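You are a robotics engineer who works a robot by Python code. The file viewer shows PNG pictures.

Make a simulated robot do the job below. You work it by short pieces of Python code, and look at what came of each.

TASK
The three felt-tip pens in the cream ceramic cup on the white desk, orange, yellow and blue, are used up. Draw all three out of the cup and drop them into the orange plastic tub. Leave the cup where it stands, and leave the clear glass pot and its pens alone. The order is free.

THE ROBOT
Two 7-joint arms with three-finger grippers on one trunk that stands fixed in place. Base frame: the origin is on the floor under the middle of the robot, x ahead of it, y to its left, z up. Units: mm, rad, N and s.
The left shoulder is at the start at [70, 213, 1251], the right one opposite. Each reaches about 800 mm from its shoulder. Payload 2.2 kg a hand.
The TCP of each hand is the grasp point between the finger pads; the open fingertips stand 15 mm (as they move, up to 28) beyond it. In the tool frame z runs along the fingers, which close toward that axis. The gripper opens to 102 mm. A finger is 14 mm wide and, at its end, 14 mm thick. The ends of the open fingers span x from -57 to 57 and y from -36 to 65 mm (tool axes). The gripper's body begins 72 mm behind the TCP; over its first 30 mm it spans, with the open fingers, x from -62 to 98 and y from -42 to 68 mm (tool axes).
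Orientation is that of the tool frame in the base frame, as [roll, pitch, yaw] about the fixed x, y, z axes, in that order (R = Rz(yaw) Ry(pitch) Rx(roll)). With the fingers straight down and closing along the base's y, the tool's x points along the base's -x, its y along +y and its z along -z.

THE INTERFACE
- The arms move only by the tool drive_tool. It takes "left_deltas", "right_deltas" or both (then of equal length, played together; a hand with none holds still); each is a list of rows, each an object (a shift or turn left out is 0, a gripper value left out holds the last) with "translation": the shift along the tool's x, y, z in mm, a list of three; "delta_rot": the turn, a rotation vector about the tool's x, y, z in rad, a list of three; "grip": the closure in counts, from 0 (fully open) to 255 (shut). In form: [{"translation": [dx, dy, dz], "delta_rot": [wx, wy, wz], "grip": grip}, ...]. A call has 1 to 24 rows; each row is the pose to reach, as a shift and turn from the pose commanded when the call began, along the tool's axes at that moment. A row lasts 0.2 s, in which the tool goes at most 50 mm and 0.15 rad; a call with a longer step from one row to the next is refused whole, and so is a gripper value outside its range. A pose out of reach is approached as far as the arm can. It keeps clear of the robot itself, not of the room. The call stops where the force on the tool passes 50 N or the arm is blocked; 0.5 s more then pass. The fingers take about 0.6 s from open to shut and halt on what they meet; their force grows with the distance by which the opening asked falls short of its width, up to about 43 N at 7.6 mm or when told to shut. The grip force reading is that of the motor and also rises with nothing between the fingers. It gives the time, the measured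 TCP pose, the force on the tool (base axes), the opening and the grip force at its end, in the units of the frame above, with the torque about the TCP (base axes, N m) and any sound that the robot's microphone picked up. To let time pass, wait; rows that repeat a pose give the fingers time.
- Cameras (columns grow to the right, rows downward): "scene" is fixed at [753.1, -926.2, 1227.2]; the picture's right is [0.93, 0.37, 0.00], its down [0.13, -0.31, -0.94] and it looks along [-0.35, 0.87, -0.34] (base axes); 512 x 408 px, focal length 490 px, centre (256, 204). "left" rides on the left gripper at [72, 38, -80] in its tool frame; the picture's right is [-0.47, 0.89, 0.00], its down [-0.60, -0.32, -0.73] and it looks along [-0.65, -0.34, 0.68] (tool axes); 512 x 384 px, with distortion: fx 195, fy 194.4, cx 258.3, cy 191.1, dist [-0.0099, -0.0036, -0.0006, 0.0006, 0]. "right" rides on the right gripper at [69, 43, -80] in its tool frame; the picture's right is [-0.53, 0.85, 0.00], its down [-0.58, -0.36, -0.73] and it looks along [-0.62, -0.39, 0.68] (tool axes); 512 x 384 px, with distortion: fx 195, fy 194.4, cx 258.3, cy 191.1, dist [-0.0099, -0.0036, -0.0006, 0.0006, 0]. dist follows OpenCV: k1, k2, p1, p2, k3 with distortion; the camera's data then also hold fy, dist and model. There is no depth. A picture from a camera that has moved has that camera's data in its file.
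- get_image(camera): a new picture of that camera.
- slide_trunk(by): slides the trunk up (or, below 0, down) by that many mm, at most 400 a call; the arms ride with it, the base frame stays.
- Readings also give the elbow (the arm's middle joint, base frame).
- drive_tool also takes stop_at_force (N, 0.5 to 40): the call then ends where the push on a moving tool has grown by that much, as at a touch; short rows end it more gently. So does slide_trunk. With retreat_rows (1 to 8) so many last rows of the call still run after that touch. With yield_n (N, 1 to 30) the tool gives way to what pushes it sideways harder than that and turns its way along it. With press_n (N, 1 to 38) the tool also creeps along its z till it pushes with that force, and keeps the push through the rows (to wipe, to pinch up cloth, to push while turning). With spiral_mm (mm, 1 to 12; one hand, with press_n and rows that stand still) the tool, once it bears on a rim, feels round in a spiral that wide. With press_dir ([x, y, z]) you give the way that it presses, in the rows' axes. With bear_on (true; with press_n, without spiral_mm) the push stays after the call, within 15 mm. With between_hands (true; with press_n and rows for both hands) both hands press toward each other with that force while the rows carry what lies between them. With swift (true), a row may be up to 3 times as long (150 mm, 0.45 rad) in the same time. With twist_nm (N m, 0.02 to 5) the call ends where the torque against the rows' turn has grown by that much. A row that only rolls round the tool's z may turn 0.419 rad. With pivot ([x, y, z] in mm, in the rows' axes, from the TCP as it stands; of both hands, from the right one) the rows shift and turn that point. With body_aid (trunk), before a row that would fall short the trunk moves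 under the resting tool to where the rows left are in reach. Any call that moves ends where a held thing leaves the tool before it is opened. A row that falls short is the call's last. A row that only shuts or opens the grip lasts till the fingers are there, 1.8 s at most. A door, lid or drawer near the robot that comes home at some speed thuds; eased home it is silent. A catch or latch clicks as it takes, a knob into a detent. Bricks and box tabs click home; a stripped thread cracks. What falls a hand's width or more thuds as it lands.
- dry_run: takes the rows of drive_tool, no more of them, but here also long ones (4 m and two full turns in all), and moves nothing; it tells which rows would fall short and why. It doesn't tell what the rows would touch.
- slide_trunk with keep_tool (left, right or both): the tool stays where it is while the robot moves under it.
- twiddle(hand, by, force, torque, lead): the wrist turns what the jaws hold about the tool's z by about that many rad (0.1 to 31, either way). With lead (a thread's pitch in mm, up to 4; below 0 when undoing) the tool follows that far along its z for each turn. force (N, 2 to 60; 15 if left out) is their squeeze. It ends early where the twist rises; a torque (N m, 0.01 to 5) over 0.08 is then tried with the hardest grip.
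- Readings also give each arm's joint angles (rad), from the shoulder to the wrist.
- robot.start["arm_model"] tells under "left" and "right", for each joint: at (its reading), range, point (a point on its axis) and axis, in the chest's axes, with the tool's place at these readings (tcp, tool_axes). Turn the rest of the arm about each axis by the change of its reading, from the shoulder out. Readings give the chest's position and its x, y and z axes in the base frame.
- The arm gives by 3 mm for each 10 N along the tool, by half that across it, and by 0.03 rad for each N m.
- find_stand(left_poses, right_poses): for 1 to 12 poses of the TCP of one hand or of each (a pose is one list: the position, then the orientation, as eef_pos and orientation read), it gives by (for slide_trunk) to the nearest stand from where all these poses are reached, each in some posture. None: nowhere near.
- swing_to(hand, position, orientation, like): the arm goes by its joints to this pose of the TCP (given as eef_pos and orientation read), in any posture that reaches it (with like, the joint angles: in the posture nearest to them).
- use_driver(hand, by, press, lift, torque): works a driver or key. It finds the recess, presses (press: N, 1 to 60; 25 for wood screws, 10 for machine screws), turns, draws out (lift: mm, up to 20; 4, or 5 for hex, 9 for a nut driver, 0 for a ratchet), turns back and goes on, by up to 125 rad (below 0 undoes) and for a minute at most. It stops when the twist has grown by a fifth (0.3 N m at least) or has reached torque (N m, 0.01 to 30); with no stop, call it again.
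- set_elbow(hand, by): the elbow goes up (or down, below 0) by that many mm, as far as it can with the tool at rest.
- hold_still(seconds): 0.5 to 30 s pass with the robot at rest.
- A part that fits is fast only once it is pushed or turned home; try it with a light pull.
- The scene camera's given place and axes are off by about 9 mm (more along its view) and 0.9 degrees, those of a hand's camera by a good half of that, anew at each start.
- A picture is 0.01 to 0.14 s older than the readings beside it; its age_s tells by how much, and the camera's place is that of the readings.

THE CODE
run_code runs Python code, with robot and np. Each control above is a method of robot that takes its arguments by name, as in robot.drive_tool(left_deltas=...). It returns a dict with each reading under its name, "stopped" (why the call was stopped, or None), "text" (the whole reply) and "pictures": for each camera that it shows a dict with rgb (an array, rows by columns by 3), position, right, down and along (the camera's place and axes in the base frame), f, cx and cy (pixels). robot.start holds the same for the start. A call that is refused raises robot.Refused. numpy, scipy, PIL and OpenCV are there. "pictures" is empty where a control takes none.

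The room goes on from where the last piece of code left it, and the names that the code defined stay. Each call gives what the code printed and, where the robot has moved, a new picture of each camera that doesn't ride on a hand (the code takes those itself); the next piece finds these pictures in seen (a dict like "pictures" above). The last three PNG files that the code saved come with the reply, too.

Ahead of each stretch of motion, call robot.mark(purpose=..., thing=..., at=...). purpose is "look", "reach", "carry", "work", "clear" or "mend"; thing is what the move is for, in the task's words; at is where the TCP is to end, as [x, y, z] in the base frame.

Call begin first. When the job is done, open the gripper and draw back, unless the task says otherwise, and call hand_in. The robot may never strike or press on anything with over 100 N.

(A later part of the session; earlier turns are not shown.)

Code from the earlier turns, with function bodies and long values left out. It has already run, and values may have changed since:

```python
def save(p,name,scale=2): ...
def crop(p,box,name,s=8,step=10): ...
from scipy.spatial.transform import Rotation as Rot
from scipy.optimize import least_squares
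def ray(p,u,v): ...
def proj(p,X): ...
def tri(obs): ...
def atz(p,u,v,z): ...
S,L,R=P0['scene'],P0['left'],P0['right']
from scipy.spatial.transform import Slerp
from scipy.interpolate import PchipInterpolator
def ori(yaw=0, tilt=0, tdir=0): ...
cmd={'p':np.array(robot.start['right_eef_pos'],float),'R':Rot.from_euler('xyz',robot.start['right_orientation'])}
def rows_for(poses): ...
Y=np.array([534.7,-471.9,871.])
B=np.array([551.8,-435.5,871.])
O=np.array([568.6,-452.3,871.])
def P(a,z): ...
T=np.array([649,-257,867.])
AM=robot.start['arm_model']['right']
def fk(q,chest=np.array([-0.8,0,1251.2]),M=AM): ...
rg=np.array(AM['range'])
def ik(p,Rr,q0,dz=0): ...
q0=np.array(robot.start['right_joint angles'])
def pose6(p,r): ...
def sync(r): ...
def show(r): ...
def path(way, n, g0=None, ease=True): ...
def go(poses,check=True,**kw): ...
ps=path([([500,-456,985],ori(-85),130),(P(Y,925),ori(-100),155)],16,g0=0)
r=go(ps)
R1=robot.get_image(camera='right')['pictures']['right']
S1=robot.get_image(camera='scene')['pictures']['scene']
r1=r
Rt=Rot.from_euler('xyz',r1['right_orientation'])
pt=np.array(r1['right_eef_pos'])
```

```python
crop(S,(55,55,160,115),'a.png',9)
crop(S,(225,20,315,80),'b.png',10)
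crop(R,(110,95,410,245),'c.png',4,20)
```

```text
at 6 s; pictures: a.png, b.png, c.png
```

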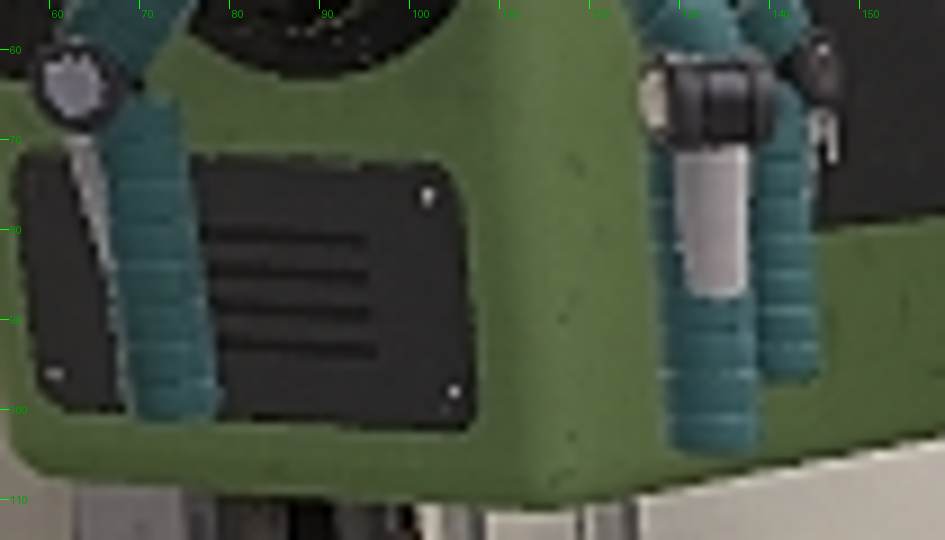

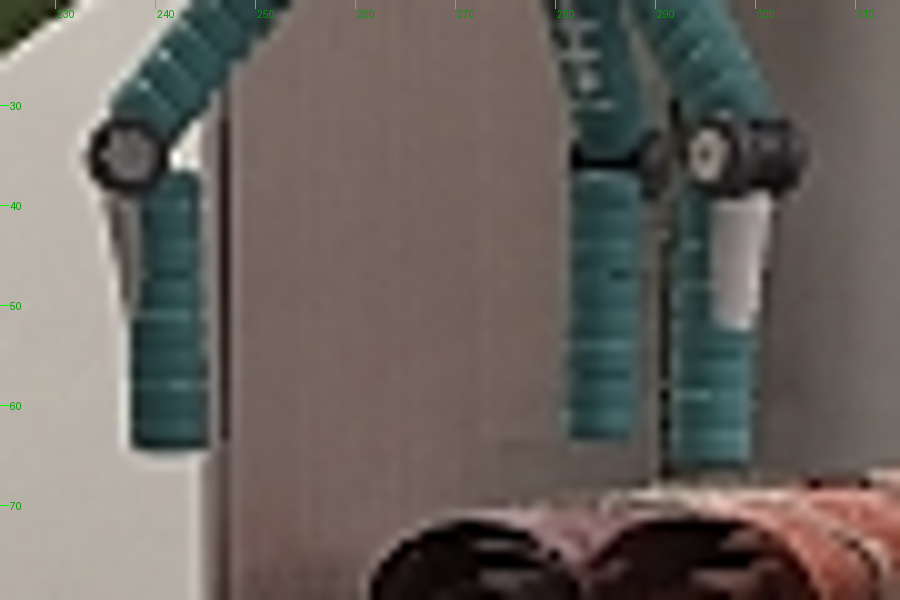

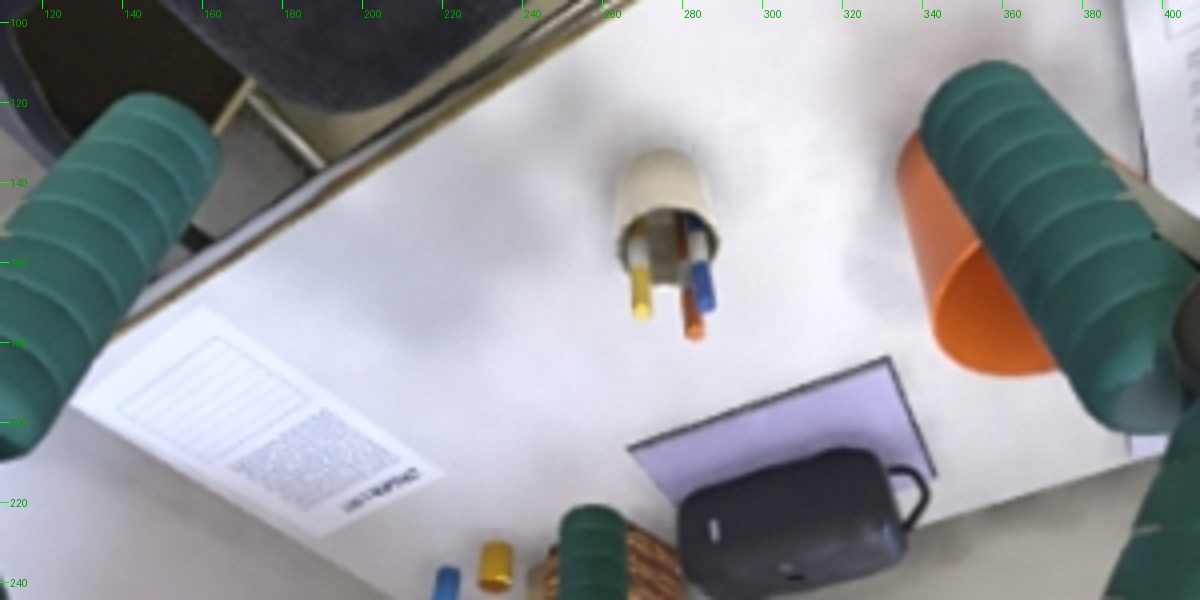

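```python
def adj(p,x):
    A=np.stack([p['right'],p['down'],p['along']],1)
    A2=A@Rot.from_rotvec(x[3:6]).as_matrix()
    q=dict(p);q['position']=np.array(p['position'])+A@x[:3];q['right'],q['down'],q['along']=A2.T
    return q
def tips(rd,side,rad,z):
    Rt=Rot.from_euler('xyz',rd[side+'_orientation']);pt=np.array(rd[side+'_eef_pos'])
    return np.array([pt+Rt.apply([rad*np.cos(np.radians(a)),rad*np.sin(np.radians(a)),z]) for a in (90,210,330)])
st=robot.start
print(proj(S,tips(st,'right',57,15)),proj(S,tips(st,'left',57,15)),proj(R,tips(st,'right',57,15)))
def circ_res(p,pix,c,rad):
    return [np.linalg.norm(atz(p,u,v,c[2])[:2]-c[:2])-rad for u,v in pix]
tubS=[(310.2,276),(320,264.3),(348,259.3),(375,262.8),(395,271.5),(405.7,285),(395,297.5),(367,302.8),(340,299.7),(320,291)]
tubL=[(210.5,164),(217,153),(236,147),(254,153),(263,168),(256,180.5),(239,186),(220,180.5)]
tubR=[(343,174),(347,164),(353,156),(347,183),(355,187),(363,188.2),(372,187.2)]
cupS=[(215.7,384),(243,366.5),(271,384),(243,402.3),(223,397),(263,397),(222,373),(265,372.5)]
cupR1=[(202,70),(210,45),(241,29.5),(272,47),(284,77),(275,105),(252,117.5),(222,108)]
def res(x):
    s,s1=adj(S,x[:6]),adj(S1,x[:6]);a,a1=adj(R,x[6:12]),adj(R1,x[6:12]);l=adj(L,x[12:18])
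    pens=x[18:27].reshape(3,3);rad1,z1,rad0,z0=x[27:31];tub=x[31:35];cup=x[35:39];pc=x[39:42]
    o=[x[:3]/[5,5,8],x[3:6]/0.009,x[6:9]/3,x[9:12]/0.005,x[12:15]/3,x[15:18]/0.005,[(rad1-27)/2,(z1-27.5)/1,(rad0-57.5)/1,(z0-15.5)/1]]
    o.append(((proj(s,tips(st,'right',rad0,z0))-[(142,96.5),(134,104.3),(74.2,101)])/0.8).ravel())
    o.append(((proj(s,tips(st,'left',rad0,z0))-[(284.6,63.3),(295.6,66),(241.4,64.3)])/0.8).ravel())
    o.append(((proj(s,tips(r1,'right',rad1,z1))-[(251.3,338.6),(210.5,337.4),(233.8,318.8)])/0.8).ravel())
    o.append(((proj(a1,tips(r1,'right',rad1,z1-1))-[(293.5,138.5),(255.8,189.5),(212,142)])/1.2).ravel())
    o.append(((proj(a,tips(st,'right',rad0,z0-1))-[(355,124),(257.7,226.5),(149,131.5)])/1.5).ravel())
    o.append(((proj(s,pens)-[(228.2,340.3),(251.7,328.6),(259.5,338.5)])/0.5).ravel())
    o.append(((proj(a,pens)-[(269.9,172.1),(286.2,170.5),(283.2,177.3)])/0.7).ravel())
    o.append(((proj(a1,pens)-[(238.5,142.6),(214.5,87.0),(255.7,88.0)])/0.7).ravel())
    o.append(((proj(l,pens[2])-[(162.6,171.6)])/0.8).ravel())
    o+= [np.array(circ_res(s,tubS,tub[:3],tub[3]))/1.5,np.array(circ_res(l,tubL,tub[:3],tub[3]))/2.5,np.array(circ_res(a,tubR,tub[:3],tub[3]))/2.5,
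         np.array(circ_res(s,cupS,cup[:3],cup[3]))/1.5,np.array(circ_res(a1,cupR1,cup[:3],cup[3]))/1.5]
    o+= [(proj(s,pc)[0]-(280,307.5))/1.5,(proj(l,pc)[0]-(242,74.5))/1.5,(proj(a,pc)[0]-(384.5,58.5))/1.5]
    return np.concatenate([np.array(k,float) for k in o])
x0=np.r_[np.zeros(18),Y,B,O,27,27.5,57.5,15.5,T,70,548,-456,800,35,490,-148,727]
sol=least_squares(res,x0,x_scale=np.r_[[1,1,1,.002,.002,.002]*3,np.ones(24)]);X=sol.x
print(sol.cost,len(sol.fun));print(sol.fun)
print(X[:18].reshape(3,6)*[1,1,1,57.3,57.3,57.3]);print(X[18:27].reshape(3,3));print(X[27:31],X[31:35],X[35:39],X[39:])
print(np.sqrt(np.diag(np.linalg.inv(sol.jac.T@sol.jac)))[18:])
Sa,R1a=adj(S,X[:6]),adj(R1,X[6:12])
print('band y',tri([(Sa,228.9,387.3),(R1a,243.3,102)]))
print('band b',tri([(Sa,251.4,374.5),(R1a,228,57)]))
print('band o',tri([(Sa,259.2,385.3),(R1a,257.3,58)]))
for z in (720,730,740): print(z,atz(Sa,355,384.3,z),atz(R1a,247,22.5,z))
```

```text
[[131.74  84.57]
 [124.26  92.7 ]
 [ 63.79  89.49]] [[277.81  48.92]
 [288.65  51.17]
 [234.72  50.26]] [[348.73 123.17]
 [260.2  219.01]
 [163.92 130.03]]
27.329185174160294 119
[-0.19 -0.07 -1.62  2.39 -1.05 -1.18  0.63 -0.49  2.39  0.71 -0.26  0.04
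  0.51 -0.09 -1.33 -0.23  0.22 -0.18  0.55  0.83  0.59 -1.12 -0.41  0.02
  0.75  0.58  0.54 -0.04 -0.39 -0.86 -0.59 -1.05 -0.14 -0.7  -0.33  0.38
 -0.51  0.4  -0.32  0.34 -0.38  1.19 -0.27  0.41 -0.6   0.62  0.17 -1.17
  0.38 -0.87  0.82 -0.97  0.26  0.09  0.36  0.03 -0.07  0.11  0.62 -0.74
  0.29 -0.5   0.59 -0.22  0.08  0.37  0.    0.24  0.   -0.01 -0.48  0.48
  0.18  0.74  0.58  0.68  0.22  0.8   0.06  0.4   1.34  0.91 -0.09 -1.04
 -1.24 -1.15 -0.49 -1.08 -1.   -0.43 -0.39 -1.1  -0.43 -0.56 -0.67 -0.16
 -0.02  0.17 -0.5   0.27 -0.33  0.14  0.17  0.1   0.45  0.61  0.39 -0.25
 -1.07  0.06  0.77  0.05 -1.04  0.06 -0.01 -0.07 -0.25  0.02  0.18]
[[ -0.97  -0.35 -13.     1.23  -0.54  -0.61]
 [  1.9   -1.46   7.18   0.2   -0.07   0.01]
 [  1.52  -0.26  -3.98  -0.07   0.06  -0.05]]
[[ 526.27 -465.52  877.72]
 [ 543.13 -430.25  877.94]
 [ 560.4  -446.64  877.66]]
[28.09 28.33 58.09 14.38] [ 642.13 -249.82  884.15   71.2 ] [ 540.24 -451.31  807.33   35.69] [ 483.32 -148.21  743.12]
[0.58 0.53 1.08 0.56 0.56 1.19 0.5  0.52 1.14 0.41 0.79 0.49 0.78 0.97
 1.47 1.23 0.48 0.75 0.75 1.41 0.43 2.17 2.57 3.55]
band y (array([ 525.9 , -464.93,  806.81]), [0.0, 0.0])
band b (array([ 542.79, -430.29,  807.02]), [0.0, 0.0])
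band o (array([ 560.66, -447.02,  807.65]), [0.2, 0.2])
720 [ 658.17 -284.53  720.  ] [ 561.21 -428.49  720.  ]
730 [ 660.1  -297.29  730.  ] [ 562.22 -428.1   730.  ]
740 [ 662.02 -310.05  740.  ] [ 563.24 -427.71  740.  ]
at 6 s; pictures: none, as the robot has not moved
```

```python
Y,B,O=X[18:27].reshape(3,3).copy();T=X[31:34].copy();CUP=X[35:38].copy()
robot.mark(purpose='reach',thing='yellow felt-tip pen',at=[526,-465,864])
ps=path([(P(Y,902),ori(-102),165),(P(Y,864),ori(-102),165)],7,g0=155)
ps+=[(P(Y,864),ori(-102),238)]
r=go(ps)
R2=robot.get_image(camera='right')['pictures']['right'];save(R2,'r1.png')
S2=robot.get_image(camera='scene')['pictures']['scene'];crop(S2,(170,270,310,408),'s1.png',6)
```

```text
dry: every row is in reach
stopped None
time_s 7.9
right_eef_pos [525.6, -465.0, 863.6]
right_orientation [-3.14, 0.001, 1.364]
right_force [0.5, 0.1, 0.4]
right_ft_torque [0.02, 0.01, -0.03]
right_width 8.8
right_grip_force 20.6
right_joint angles [1.159, 0.993, -1.079, 1.103, -1.833, 1.595, -1.311]
right_elbow [247.2, -452.9, 1078.7]
chest position [-0.5, -0.1, 1139.5]
at 8 s; pictures: scene, r1.png, s1.png
```

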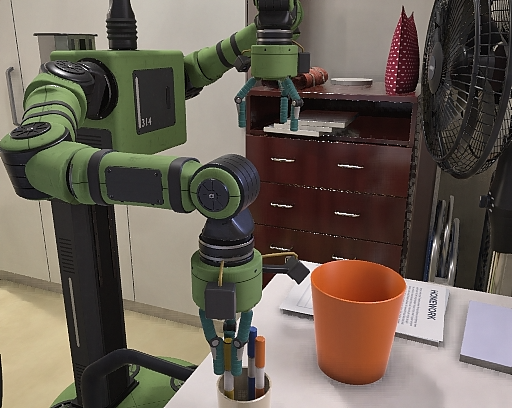

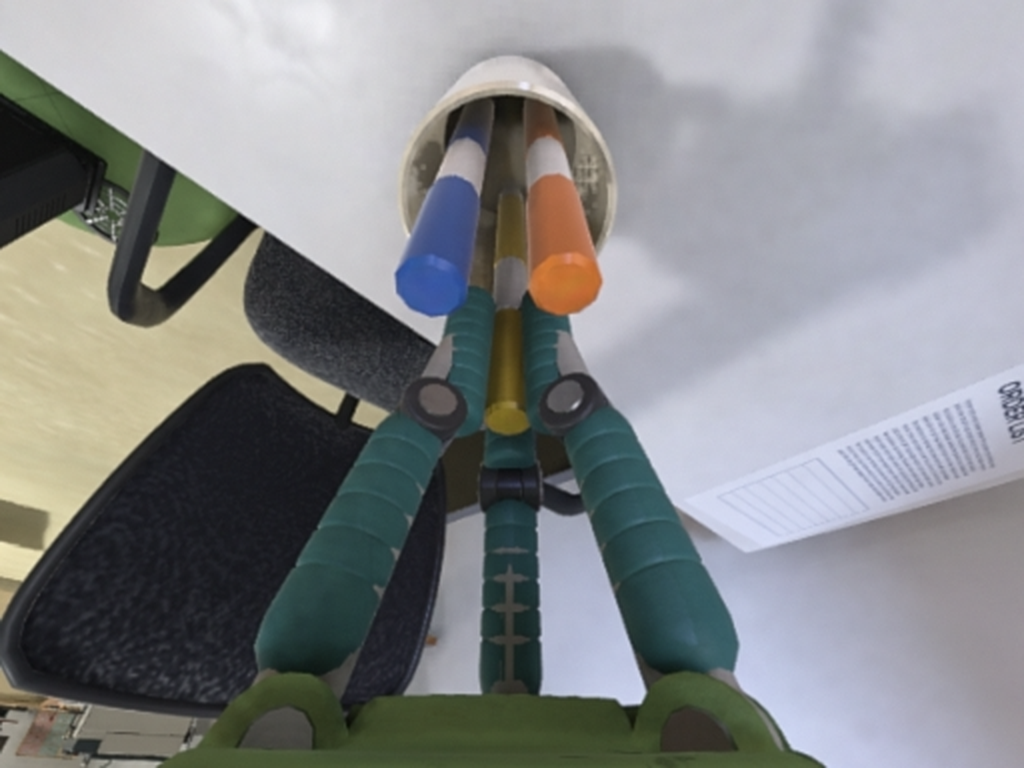

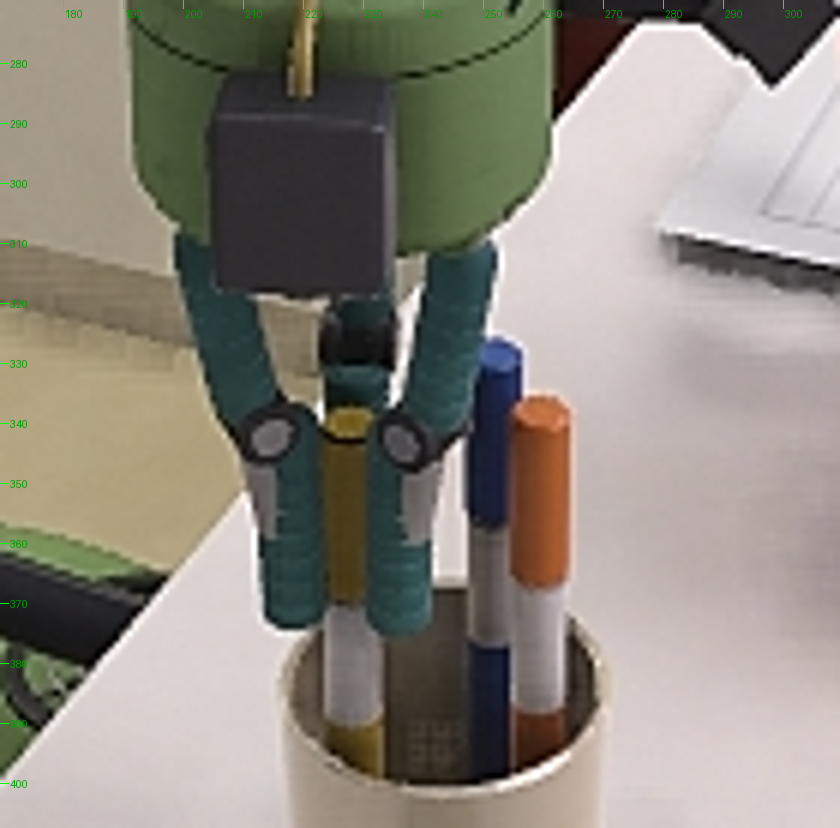

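```python
R2a=adj(R2,X[6:12])
print(proj(R2a,[Y,B,O]))
robot.mark(purpose='carry',thing='yellow felt-tip pen',at=[627,-250,905])
ps=path([(P(Y,1030),ori(-102),None)],8)
r=go(ps)
R3=robot.get_image(camera='right')['pictures']['right'];save(R3,'r1.png')
S3=robot.get_image(camera='scene')['pictures']['scene'];crop(S3,(170,200,310,408),'s1.png',5)
ps=path([([560,-380,1042],ori(-98,5,0),None),([616,-258,1030],ori(-90,11,0),None),([622,-250,990],ori(-90,11,0),None),([627,-250,905],ori(-90,10,0),None)],14)
print(robot.dry_run(right_deltas=rows_for(ps))['text'])
```

```text
[[256.02 209.56]
 [220.16 147.06]
 [286.28 145.66]]
dry: every row is in reach
stopped None
time_s 10.0
right_eef_pos [525.9, -466.8, 1029.6]
right_orientation [-3.14, 0.001, 1.364]
right_force [0.9, 0.4, 1.0]
right_ft_torque [-0.04, 0.01, -0.02]
right_width 8.8
right_grip_force 21.5
right_joint angles [1.552, 0.967, -1.122, 1.047, -1.81, 1.937, -1.33]
right_elbow [264.2, -446.4, 1150.1]
chest position [-0.5, -0.1, 1139.9]
every row is in reach
at 10 s; pictures: scene, r1.png, s1.png
```

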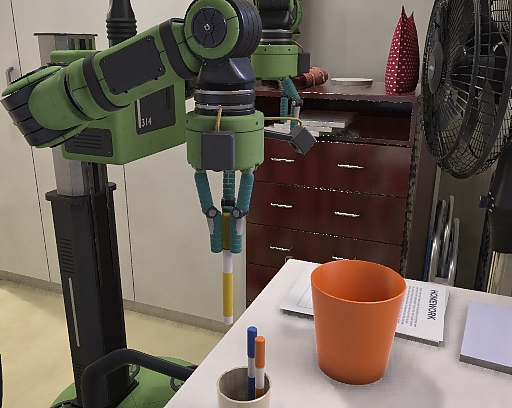

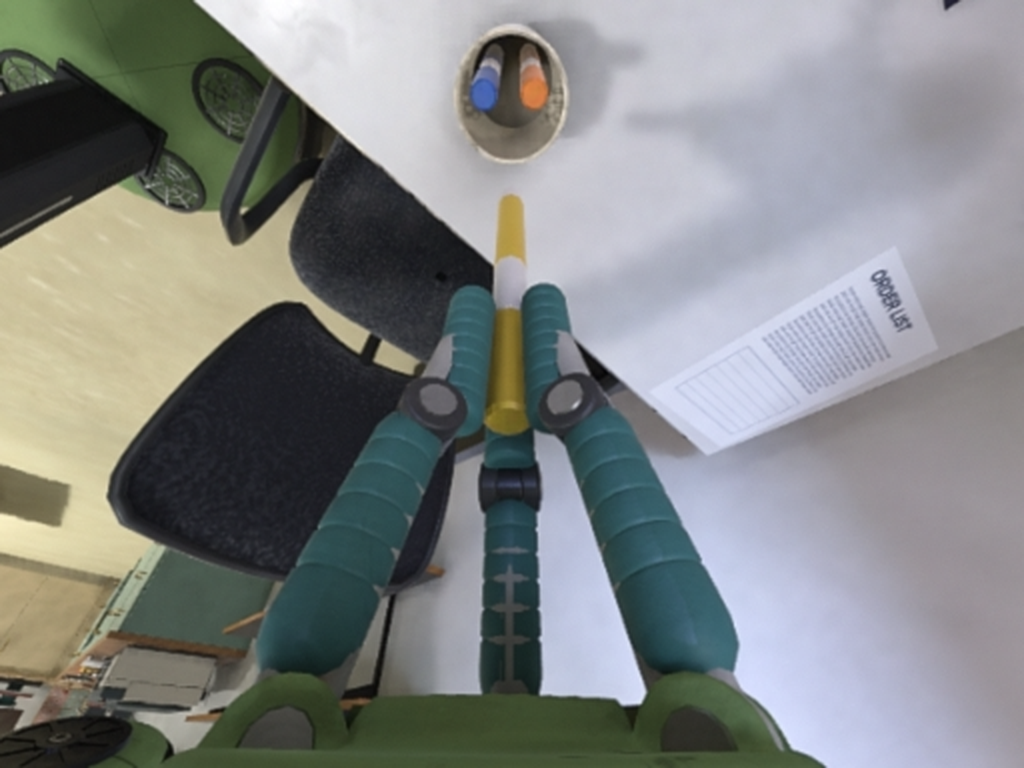

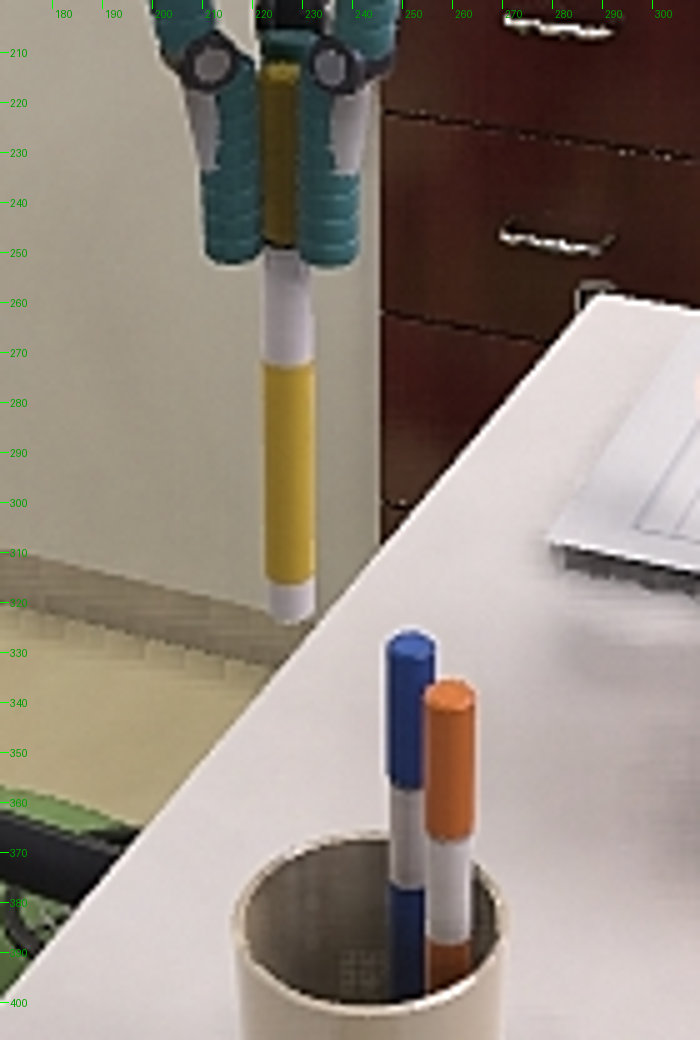

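```python
print(proj(Sa,[P(Y,z) for z in (895,900,905)]))
def clear(ps,Lp=130):
    m=1e9;prev=(cmd['p'],cmd['R'])
    for p,Rr,g in ps:
        a=prev[0]+prev[1].apply([0,0,Lp]);b=p+Rr.apply([0,0,Lp])
        for s in np.linspace(0,1,6):
            t=a+(b-a)*s;m=min(m,np.hypot(np.linalg.norm(t[:2]-T[:2])-71,t[2]-T[2]))
        prev=(p,Rr)
    return m
ps=path([([565,-375,1048],ori(-98,5,0),None),([612,-265,1040],ori(-90,11,0),None),([620,-250,990],ori(-90,11,0),None),([628,-250,903],ori(-90,10,0),None)],14)
print(clear(ps))
assert clear(ps)>20
r=go(ps)
R4=robot.get_image(camera='right')['pictures']['right'];save(R4,'r1.png')
```

```text
[[228.18 328.28]
 [228.13 324.75]
 [228.09 321.21]]
33.06319974734767
dry: every row is in reach
stopped None
time_s 13.3
right_eef_pos [627.4, -249.8, 903.7]
right_orientation [2.965, -0.002, 1.572]
right_force [-0.3, 0.4, -0.3]
right_ft_torque [0.0, 0.02, 0.01]
right_width 8.8
right_grip_force 21.1
right_joint angles [1.388, 0.595, -1.319, 1.119, -1.854, 1.482, -1.073]
right_elbow [333.5, -358.9, 1100.7]
chest position [-0.5, -0.1, 1140.3]
at 13 s; pictures: scene, r1.png
```

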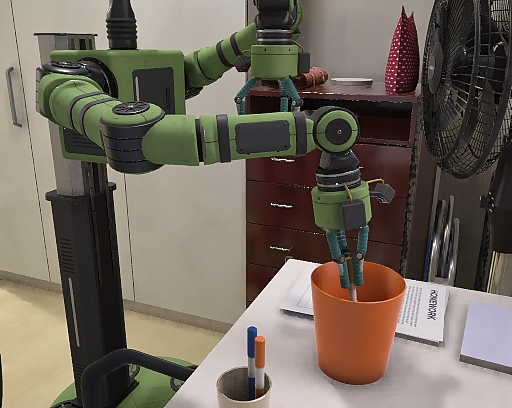

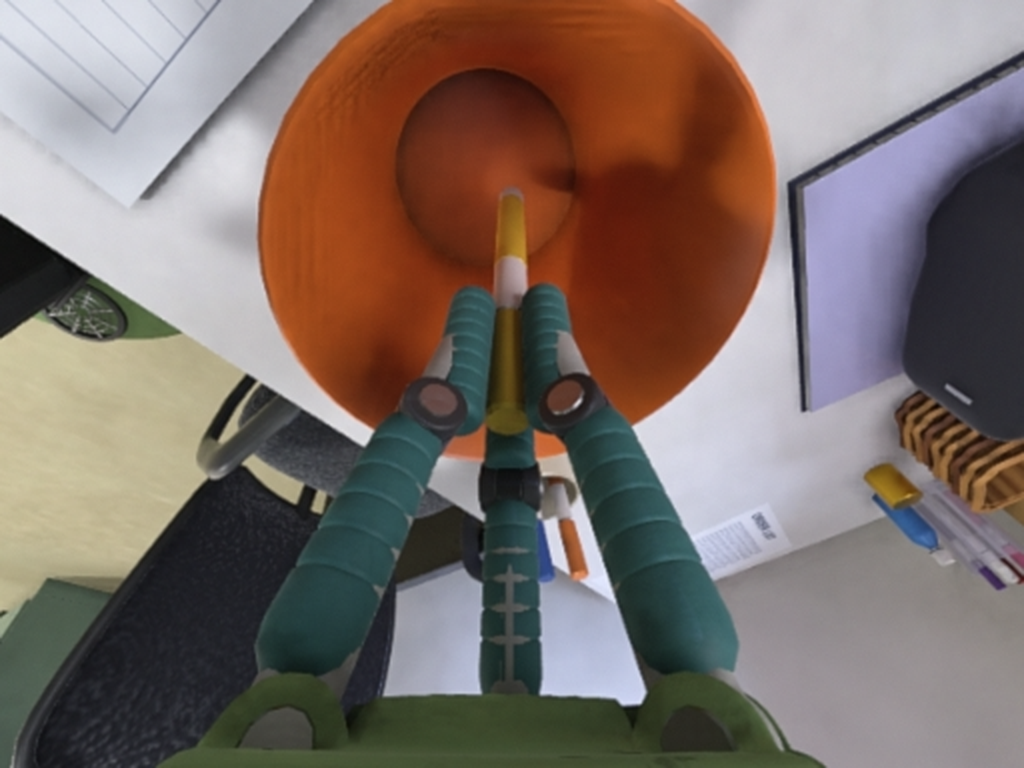

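```python
robot.mark(purpose='clear',thing='yellow felt-tip pen',at=[628,-250,903])
r=go([(cmd['p'],cmd['R'],172)],check=False)
R5=robot.get_image(camera='right')['pictures']['right'];save(R5,'r0.png')
robot.mark(purpose='reach',thing='blue felt-tip pen',at=[542,-429,864])
ps=path([([620,-262,945],ori(-88,9,0),None),([585,-345,958],ori(-81,4,0),None),([542,-429,925],ori(-73.5),None)],9)
print(clear(ps,28))
r=go(ps)
r6=r
R6=robot.get_image(camera='right')['pictures']['right'];save(R6,'r1.png');crop(R6,(200,10,340,200),'a.png',6)
```

```text
stopped None
time_s 13.9
right_eef_pos [627.5, -249.6, 903.5]
right_orientation [2.974, 0.001, 1.573]
right_force [0.2, 0.0, -0.5]
right_ft_torque [0.0, 0.02, 0.05]
right_width 30.6
right_grip_force 0.1
right_joint angles [1.391, 0.588, -1.321, 1.107, -1.852, 1.489, -1.079]
right_elbow [332.2, -356.4, 1100.5]
chest position [-0.4, 0.0, 1140.3]
43.46496197051506
dry: every row is in reach
stopped None
time_s 16.5
right_eef_pos [542.3, -430.4, 924.9]
right_orientation [-3.14, 0.001, 1.859]
right_force [-0.8, -0.3, -0.7]
right_ft_torque [0.0, 0.01, 0.01]
right_width 30.6
right_grip_force 0.1
right_joint angles [1.412, 0.963, -1.302, 1.136, -1.71, 1.66, -1.705]
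right_elbow [262.1, -446.5, 1122.5]
chest position [-0.5, 0.0, 1140.3]
at 17 s; pictures: scene, r0.png, r1.png, a.png
```

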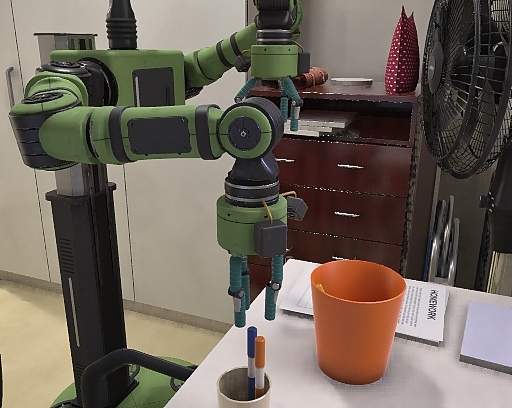

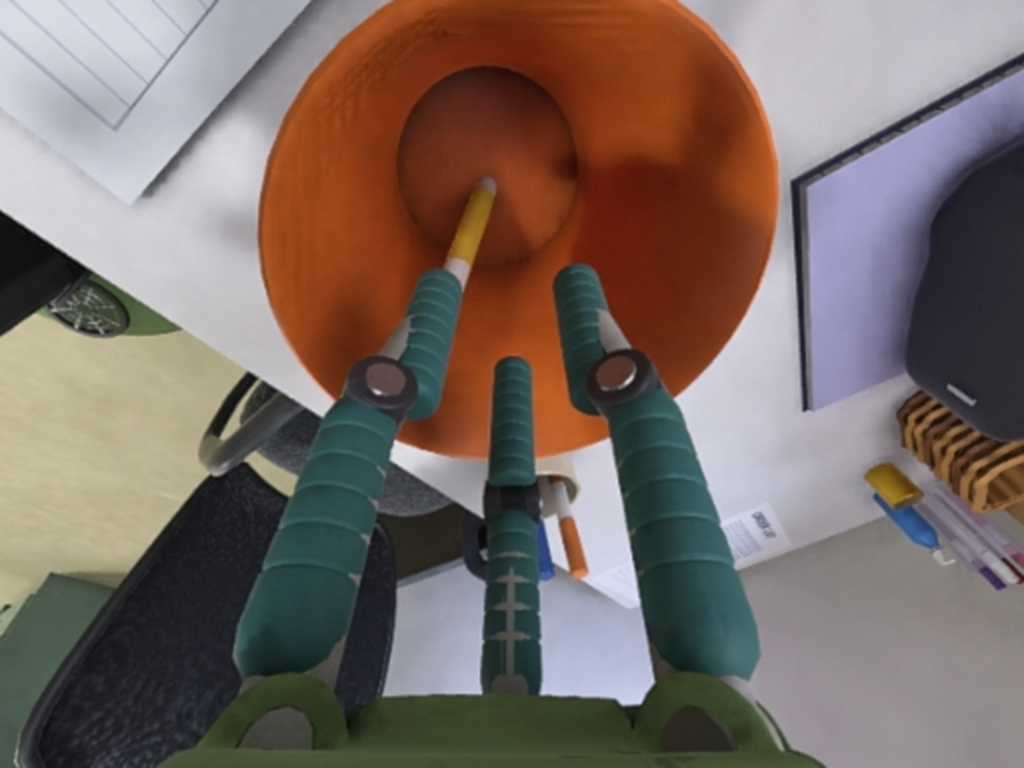

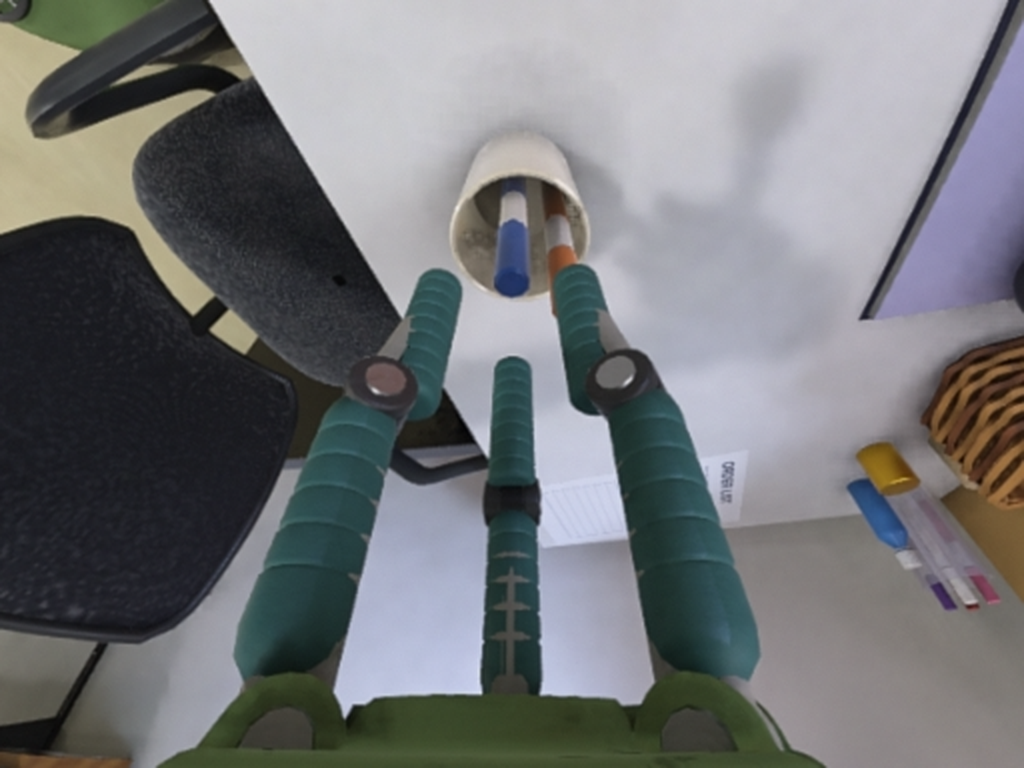

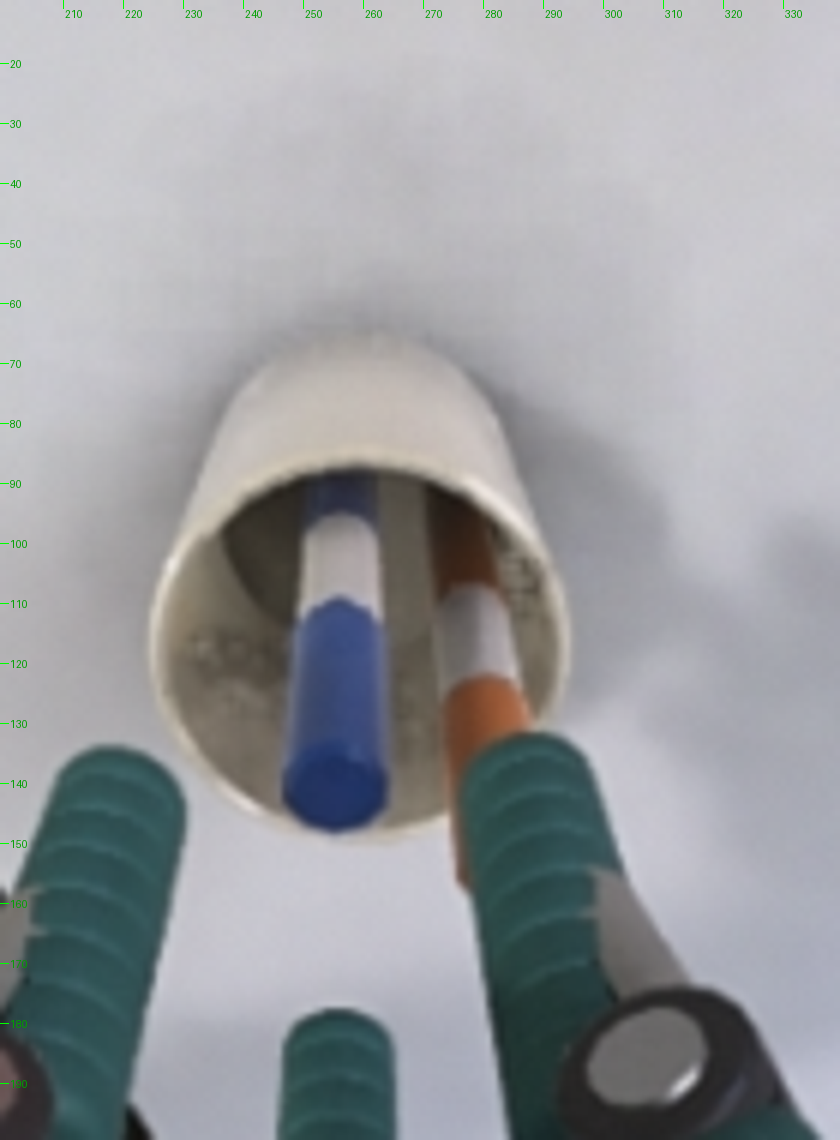

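```python
R6a=adj(R6,X[6:12])
Bn,e=tri([(R6a,255.4,140.7),(R2a,215.5,142),(R1a,214.5,87),(Sa,251.7,328.6)]);print(Bn,e,atz(R6a,255.4,140.7,878))
On,e=tri([(R2a,282.2,141.3),(R1a,255.7,88),(Sa,259.5,338.5)]);print(On,e)
R5a=adj(R5,X[6:12]);print('yellow foot',atz(R5a,244,91,742),'top',atz(Sa,320,287,868))
assert np.linalg.norm(Bn[:2]-B[:2])<3
robot.mark(purpose='reach',thing='blue felt-tip pen',at=[float(Bn[0]),float(Bn[1]),865])
ps=path([(P(Bn,865),ori(-73.5),None)],5)+[(P(Bn,865),ori(-73.5),238)]
r=go(ps)
R7=robot.get_image(camera='right')['pictures']['right'];save(R7,'r1.png')
S7=robot.get_image(camera='scene')['pictures']['scene'];crop(S7,(190,270,330,408),'s1.png',6)
```

```text
[ 542.71 -429.65  877.5 ] [1.2, 1.7, 0.7, 0.1] [ 542.2  -430.68  878.  ]
[ 560.1  -445.8   876.79] [1.0, 1.0, 0.3]
yellow foot [ 639.5  -248.52  742.  ] top [ 589.34 -267.24  868.  ]
dry: every row is in reach
stopped None
time_s 18.7
right_eef_pos [542.7, -431.9, 865.2]
right_orientation [-3.138, 0.001, 1.859]
right_force [-0.1, 0.1, -0.5]
right_ft_torque [0.0, -0.01, -0.02]
right_width 9.0
right_grip_force 21.5
right_joint angles [1.3, 0.944, -1.321, 1.101, -1.724, 1.531, -1.717]
right_elbow [262.7, -440.3, 1093.0]
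chest position [-0.5, -0.1, 1140.3]
at 19 s; pictures: scene, r1.png, s1.png
```

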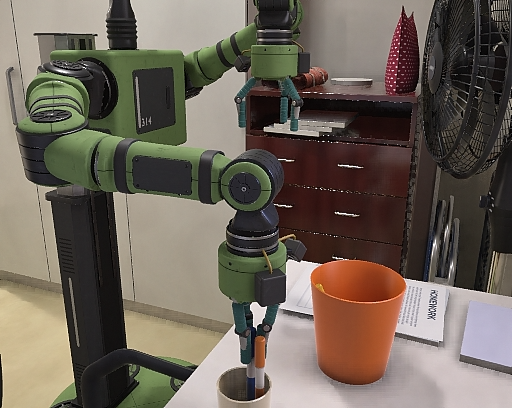

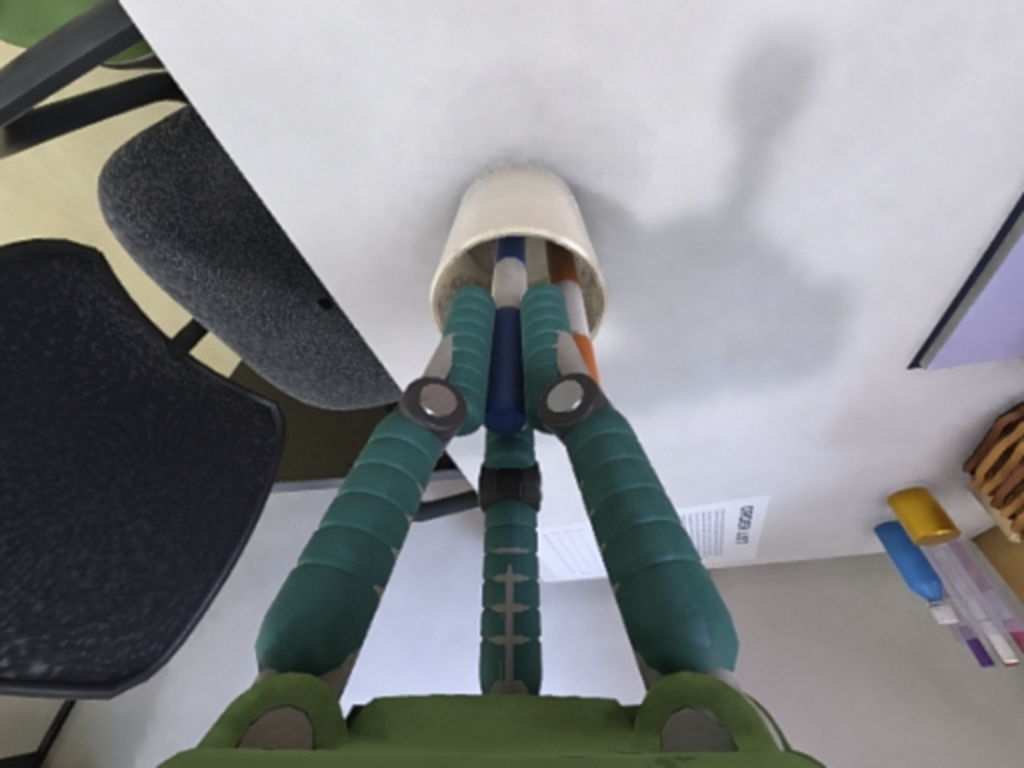

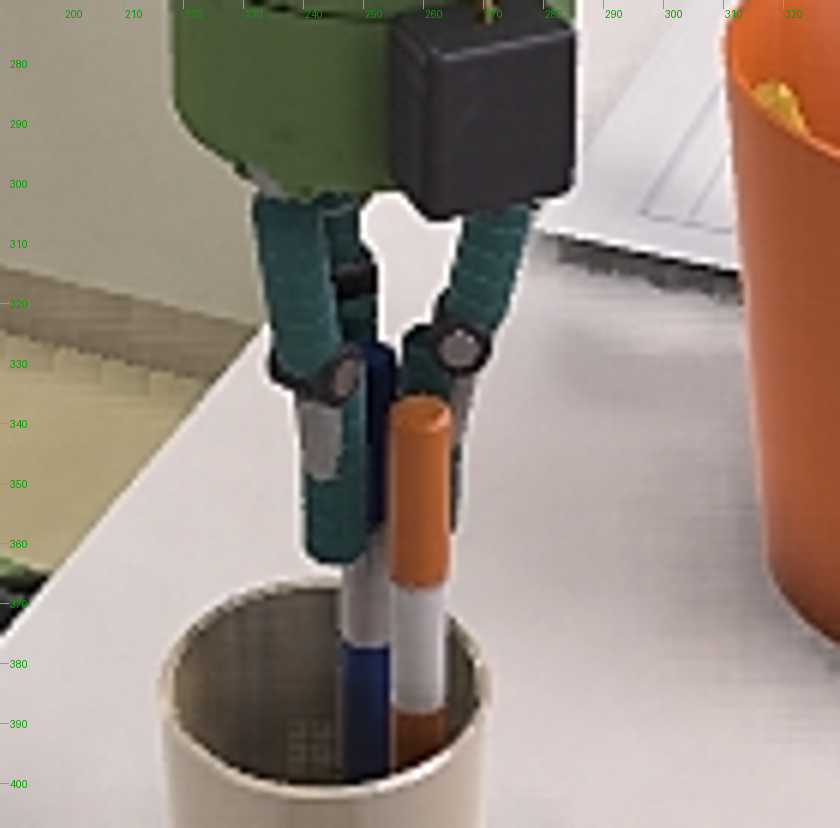

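```python
robot.mark(purpose='carry',thing='blue felt-tip pen',at=[632,-233,903])
ps=path([(P(Bn,920),ori(-73.5),None),(P(Bn,985),ori(-73.5),None),([552,-385,1042],ori(-74,2,0),None),([612,-258,1042],ori(-78,11,-10),None),([624,-232,990],ori(-78,11,-15),None),([632,-233,903],ori(-78,10,-15),None)],20)
print(clear(ps));assert clear(ps)>20
r=go(ps)
R8=robot.get_image(camera='right')['pictures']['right'];save(R8,'r1.png')
```

```text
28.934051556640615
dry: every row is in reach
stopped None
time_s 23.3
right_eef_pos [631.8, -234.5, 902.8]
right_orientation [2.986, 0.082, 1.777]
right_force [-0.2, 0.0, 0.3]
right_ft_torque [0.0, 0.0, 0.0]
right_width 9.0
right_grip_force 20.9
right_joint angles [1.405, 0.525, -1.34, 1.08, -1.894, 1.51, -1.25]
right_elbow [342.8, -337.7, 1103.5]
chest position [-0.5, -0.1, 1140.3]
at 23 s; pictures: scene, r1.png
```

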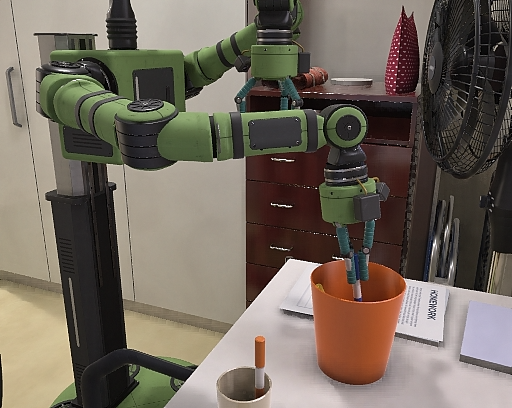

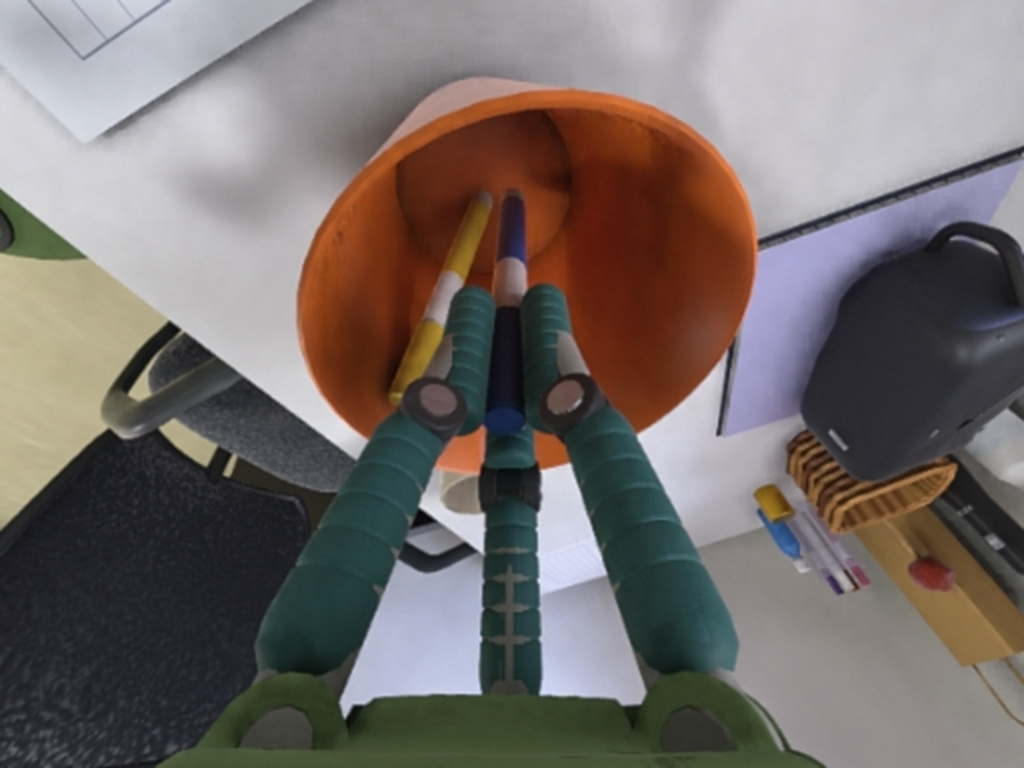

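```python
robot.mark(purpose='clear',thing='blue felt-tip pen',at=[632,-233,903])
r=go([(cmd['p'],cmd['R'],170)],check=False)
R9=robot.get_image(camera='right')['pictures']['right'];save(R9,'r0.png')
robot.mark(purpose='reach',thing='orange felt-tip pen',at=[560,-446,865])
ps=path([([625,-247,945],ori(-78,9,-15),None),([596,-345,958],ori(-78,4,-15),None),([560,-445.5,922],ori(-78),None)],9)
print(clear(ps,28))
r=go(ps)
R10=robot.get_image(camera='right')['pictures']['right'];crop(R10,(200,30,340,200),'a.png',6)
print(proj(adj(R10,X[6:12]),On))
```

```text
stopped None
time_s 24.1
right_eef_pos [632.3, -233.4, 903.6]
right_orientation [2.986, 0.082, 1.777]
right_force [0.2, 0.1, 0.6]
right_ft_torque [0.04, 0.0, -0.03]
right_width 32.1
right_grip_force 0.1
right_joint angles [1.405, 0.525, -1.34, 1.08, -1.894, 1.51, -1.251]
right_elbow [342.8, -337.7, 1103.5]
chest position [-0.5, -0.1, 1140.3]
44.59467164642265
dry: every row is in reach
stopped None
time_s 26.6
right_eef_pos [559.2, -443.4, 921.2]
right_orientation [3.138, 0.0, 1.785]
right_force [-0.1, -0.7, -0.2]
right_ft_torque [-0.02, 0.0, -0.02]
right_width 32.1
right_grip_force 0.0
right_joint angles [1.424, 0.892, -1.295, 0.963, -1.738, 1.649, -1.733]
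right_elbow [281.4, -430.9, 1117.0]
chest position [-0.5, -0.1, 1140.3]
[[257.92 144.1 ]]
at 27 s; pictures: scene, r0.png, a.png
```

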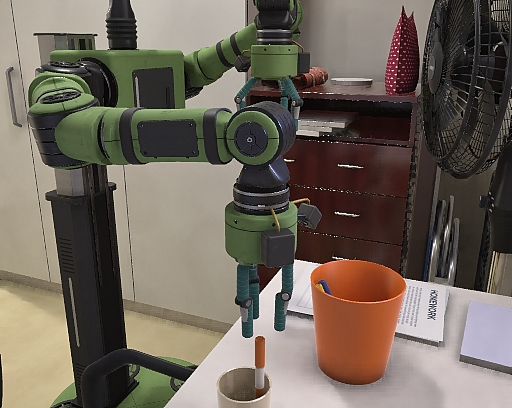

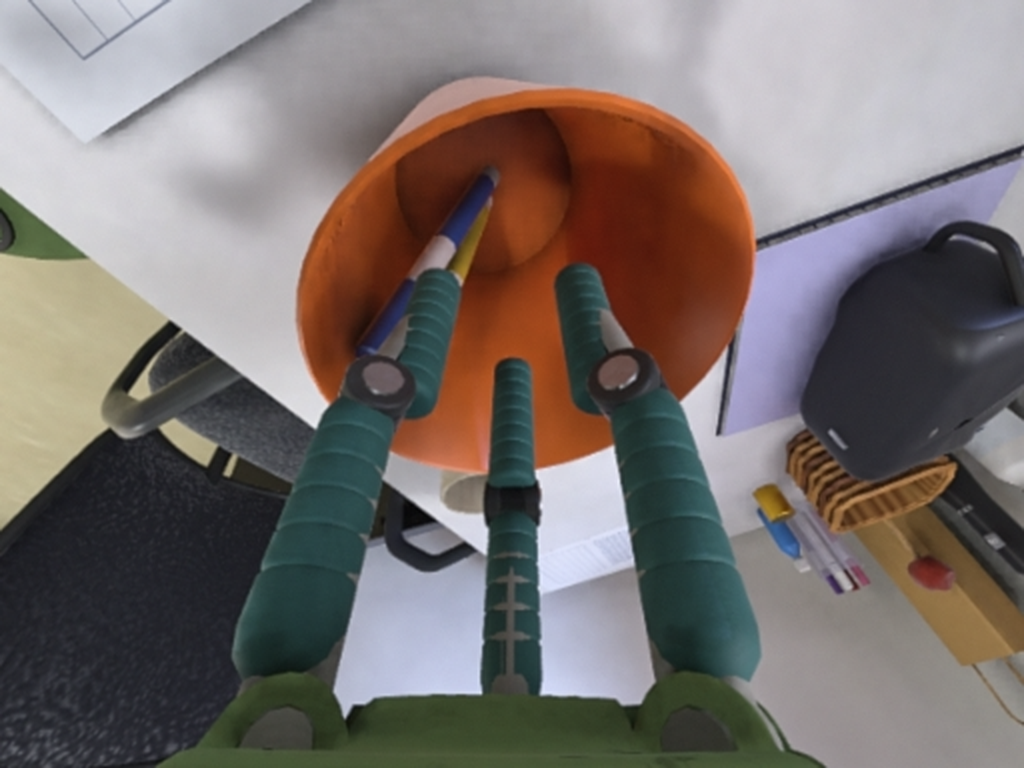

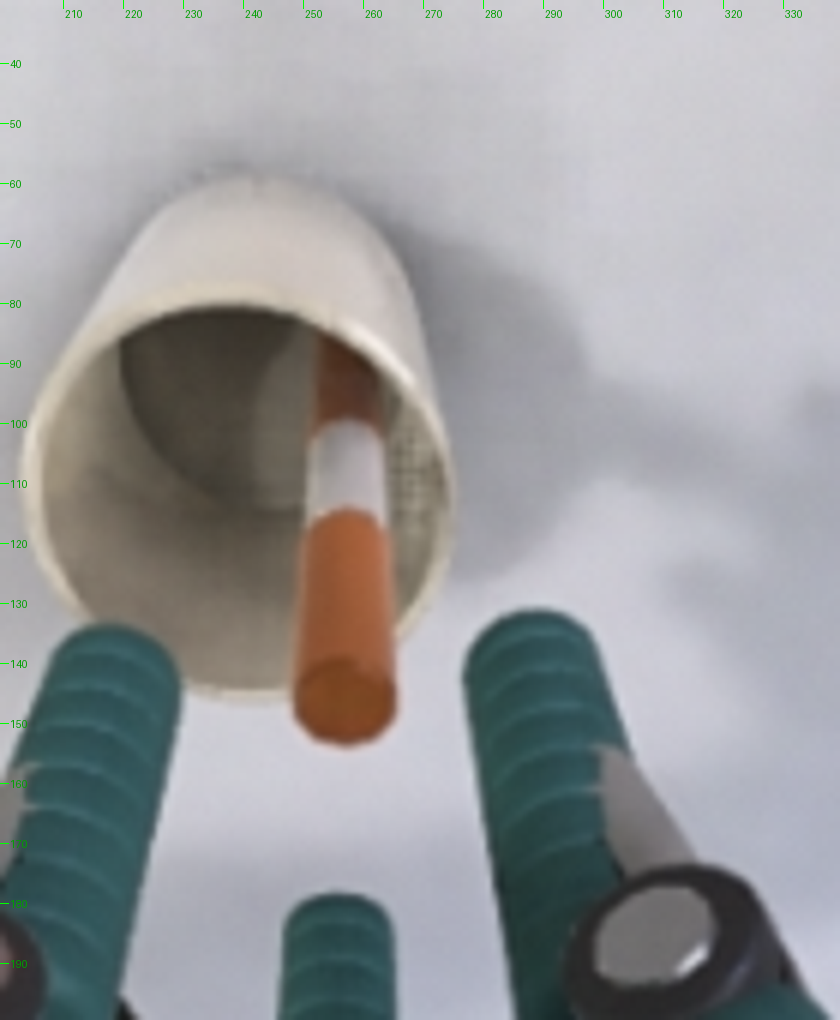

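```python
print(atz(adj(R10,X[6:12]),257,146.2,877.5))
G=np.array([559.5,-446.3,865])
r=go(path([(G,ori(-78),None)],5)+[(G,ori(-78),238)])
R11=robot.get_image(camera='right')['pictures']['right'];save(R11,'r1.png')
ps=path([(P(G,920),ori(-78),None),(P(G,985),ori(-78),None),([570,-405,1042],ori(-79,3,10),None),([617,-285,1042],ori(-84,12,20),None),([628,-266,990],ori(-84,12,25),None),([637,-265,903],ori(-84,11,25),None)],19)
print(clear(ps),robot.dry_run(right_deltas=rows_for(ps))['text'])
```

```text
[ 559.05 -446.78  877.5 ]
dry: every row is in reach
stopped None
time_s 29.3
right_eef_pos [557.4, -447.1, 864.4]
right_orientation [3.14, 0.0, 1.784]
right_force [0.3, 0.0, 0.7]
right_ft_torque [-0.04, 0.02, 0.0]
right_width 8.8
right_grip_force 21.1
right_joint angles [1.318, 0.874, -1.307, 0.922, -1.74, 1.529, -1.756]
right_elbow [279.6, -427.7, 1094.3]
chest position [-0.5, -0.1, 1140.3]
29.543317082563906 every row is in reach
at 29 s; pictures: scene, r1.png
```

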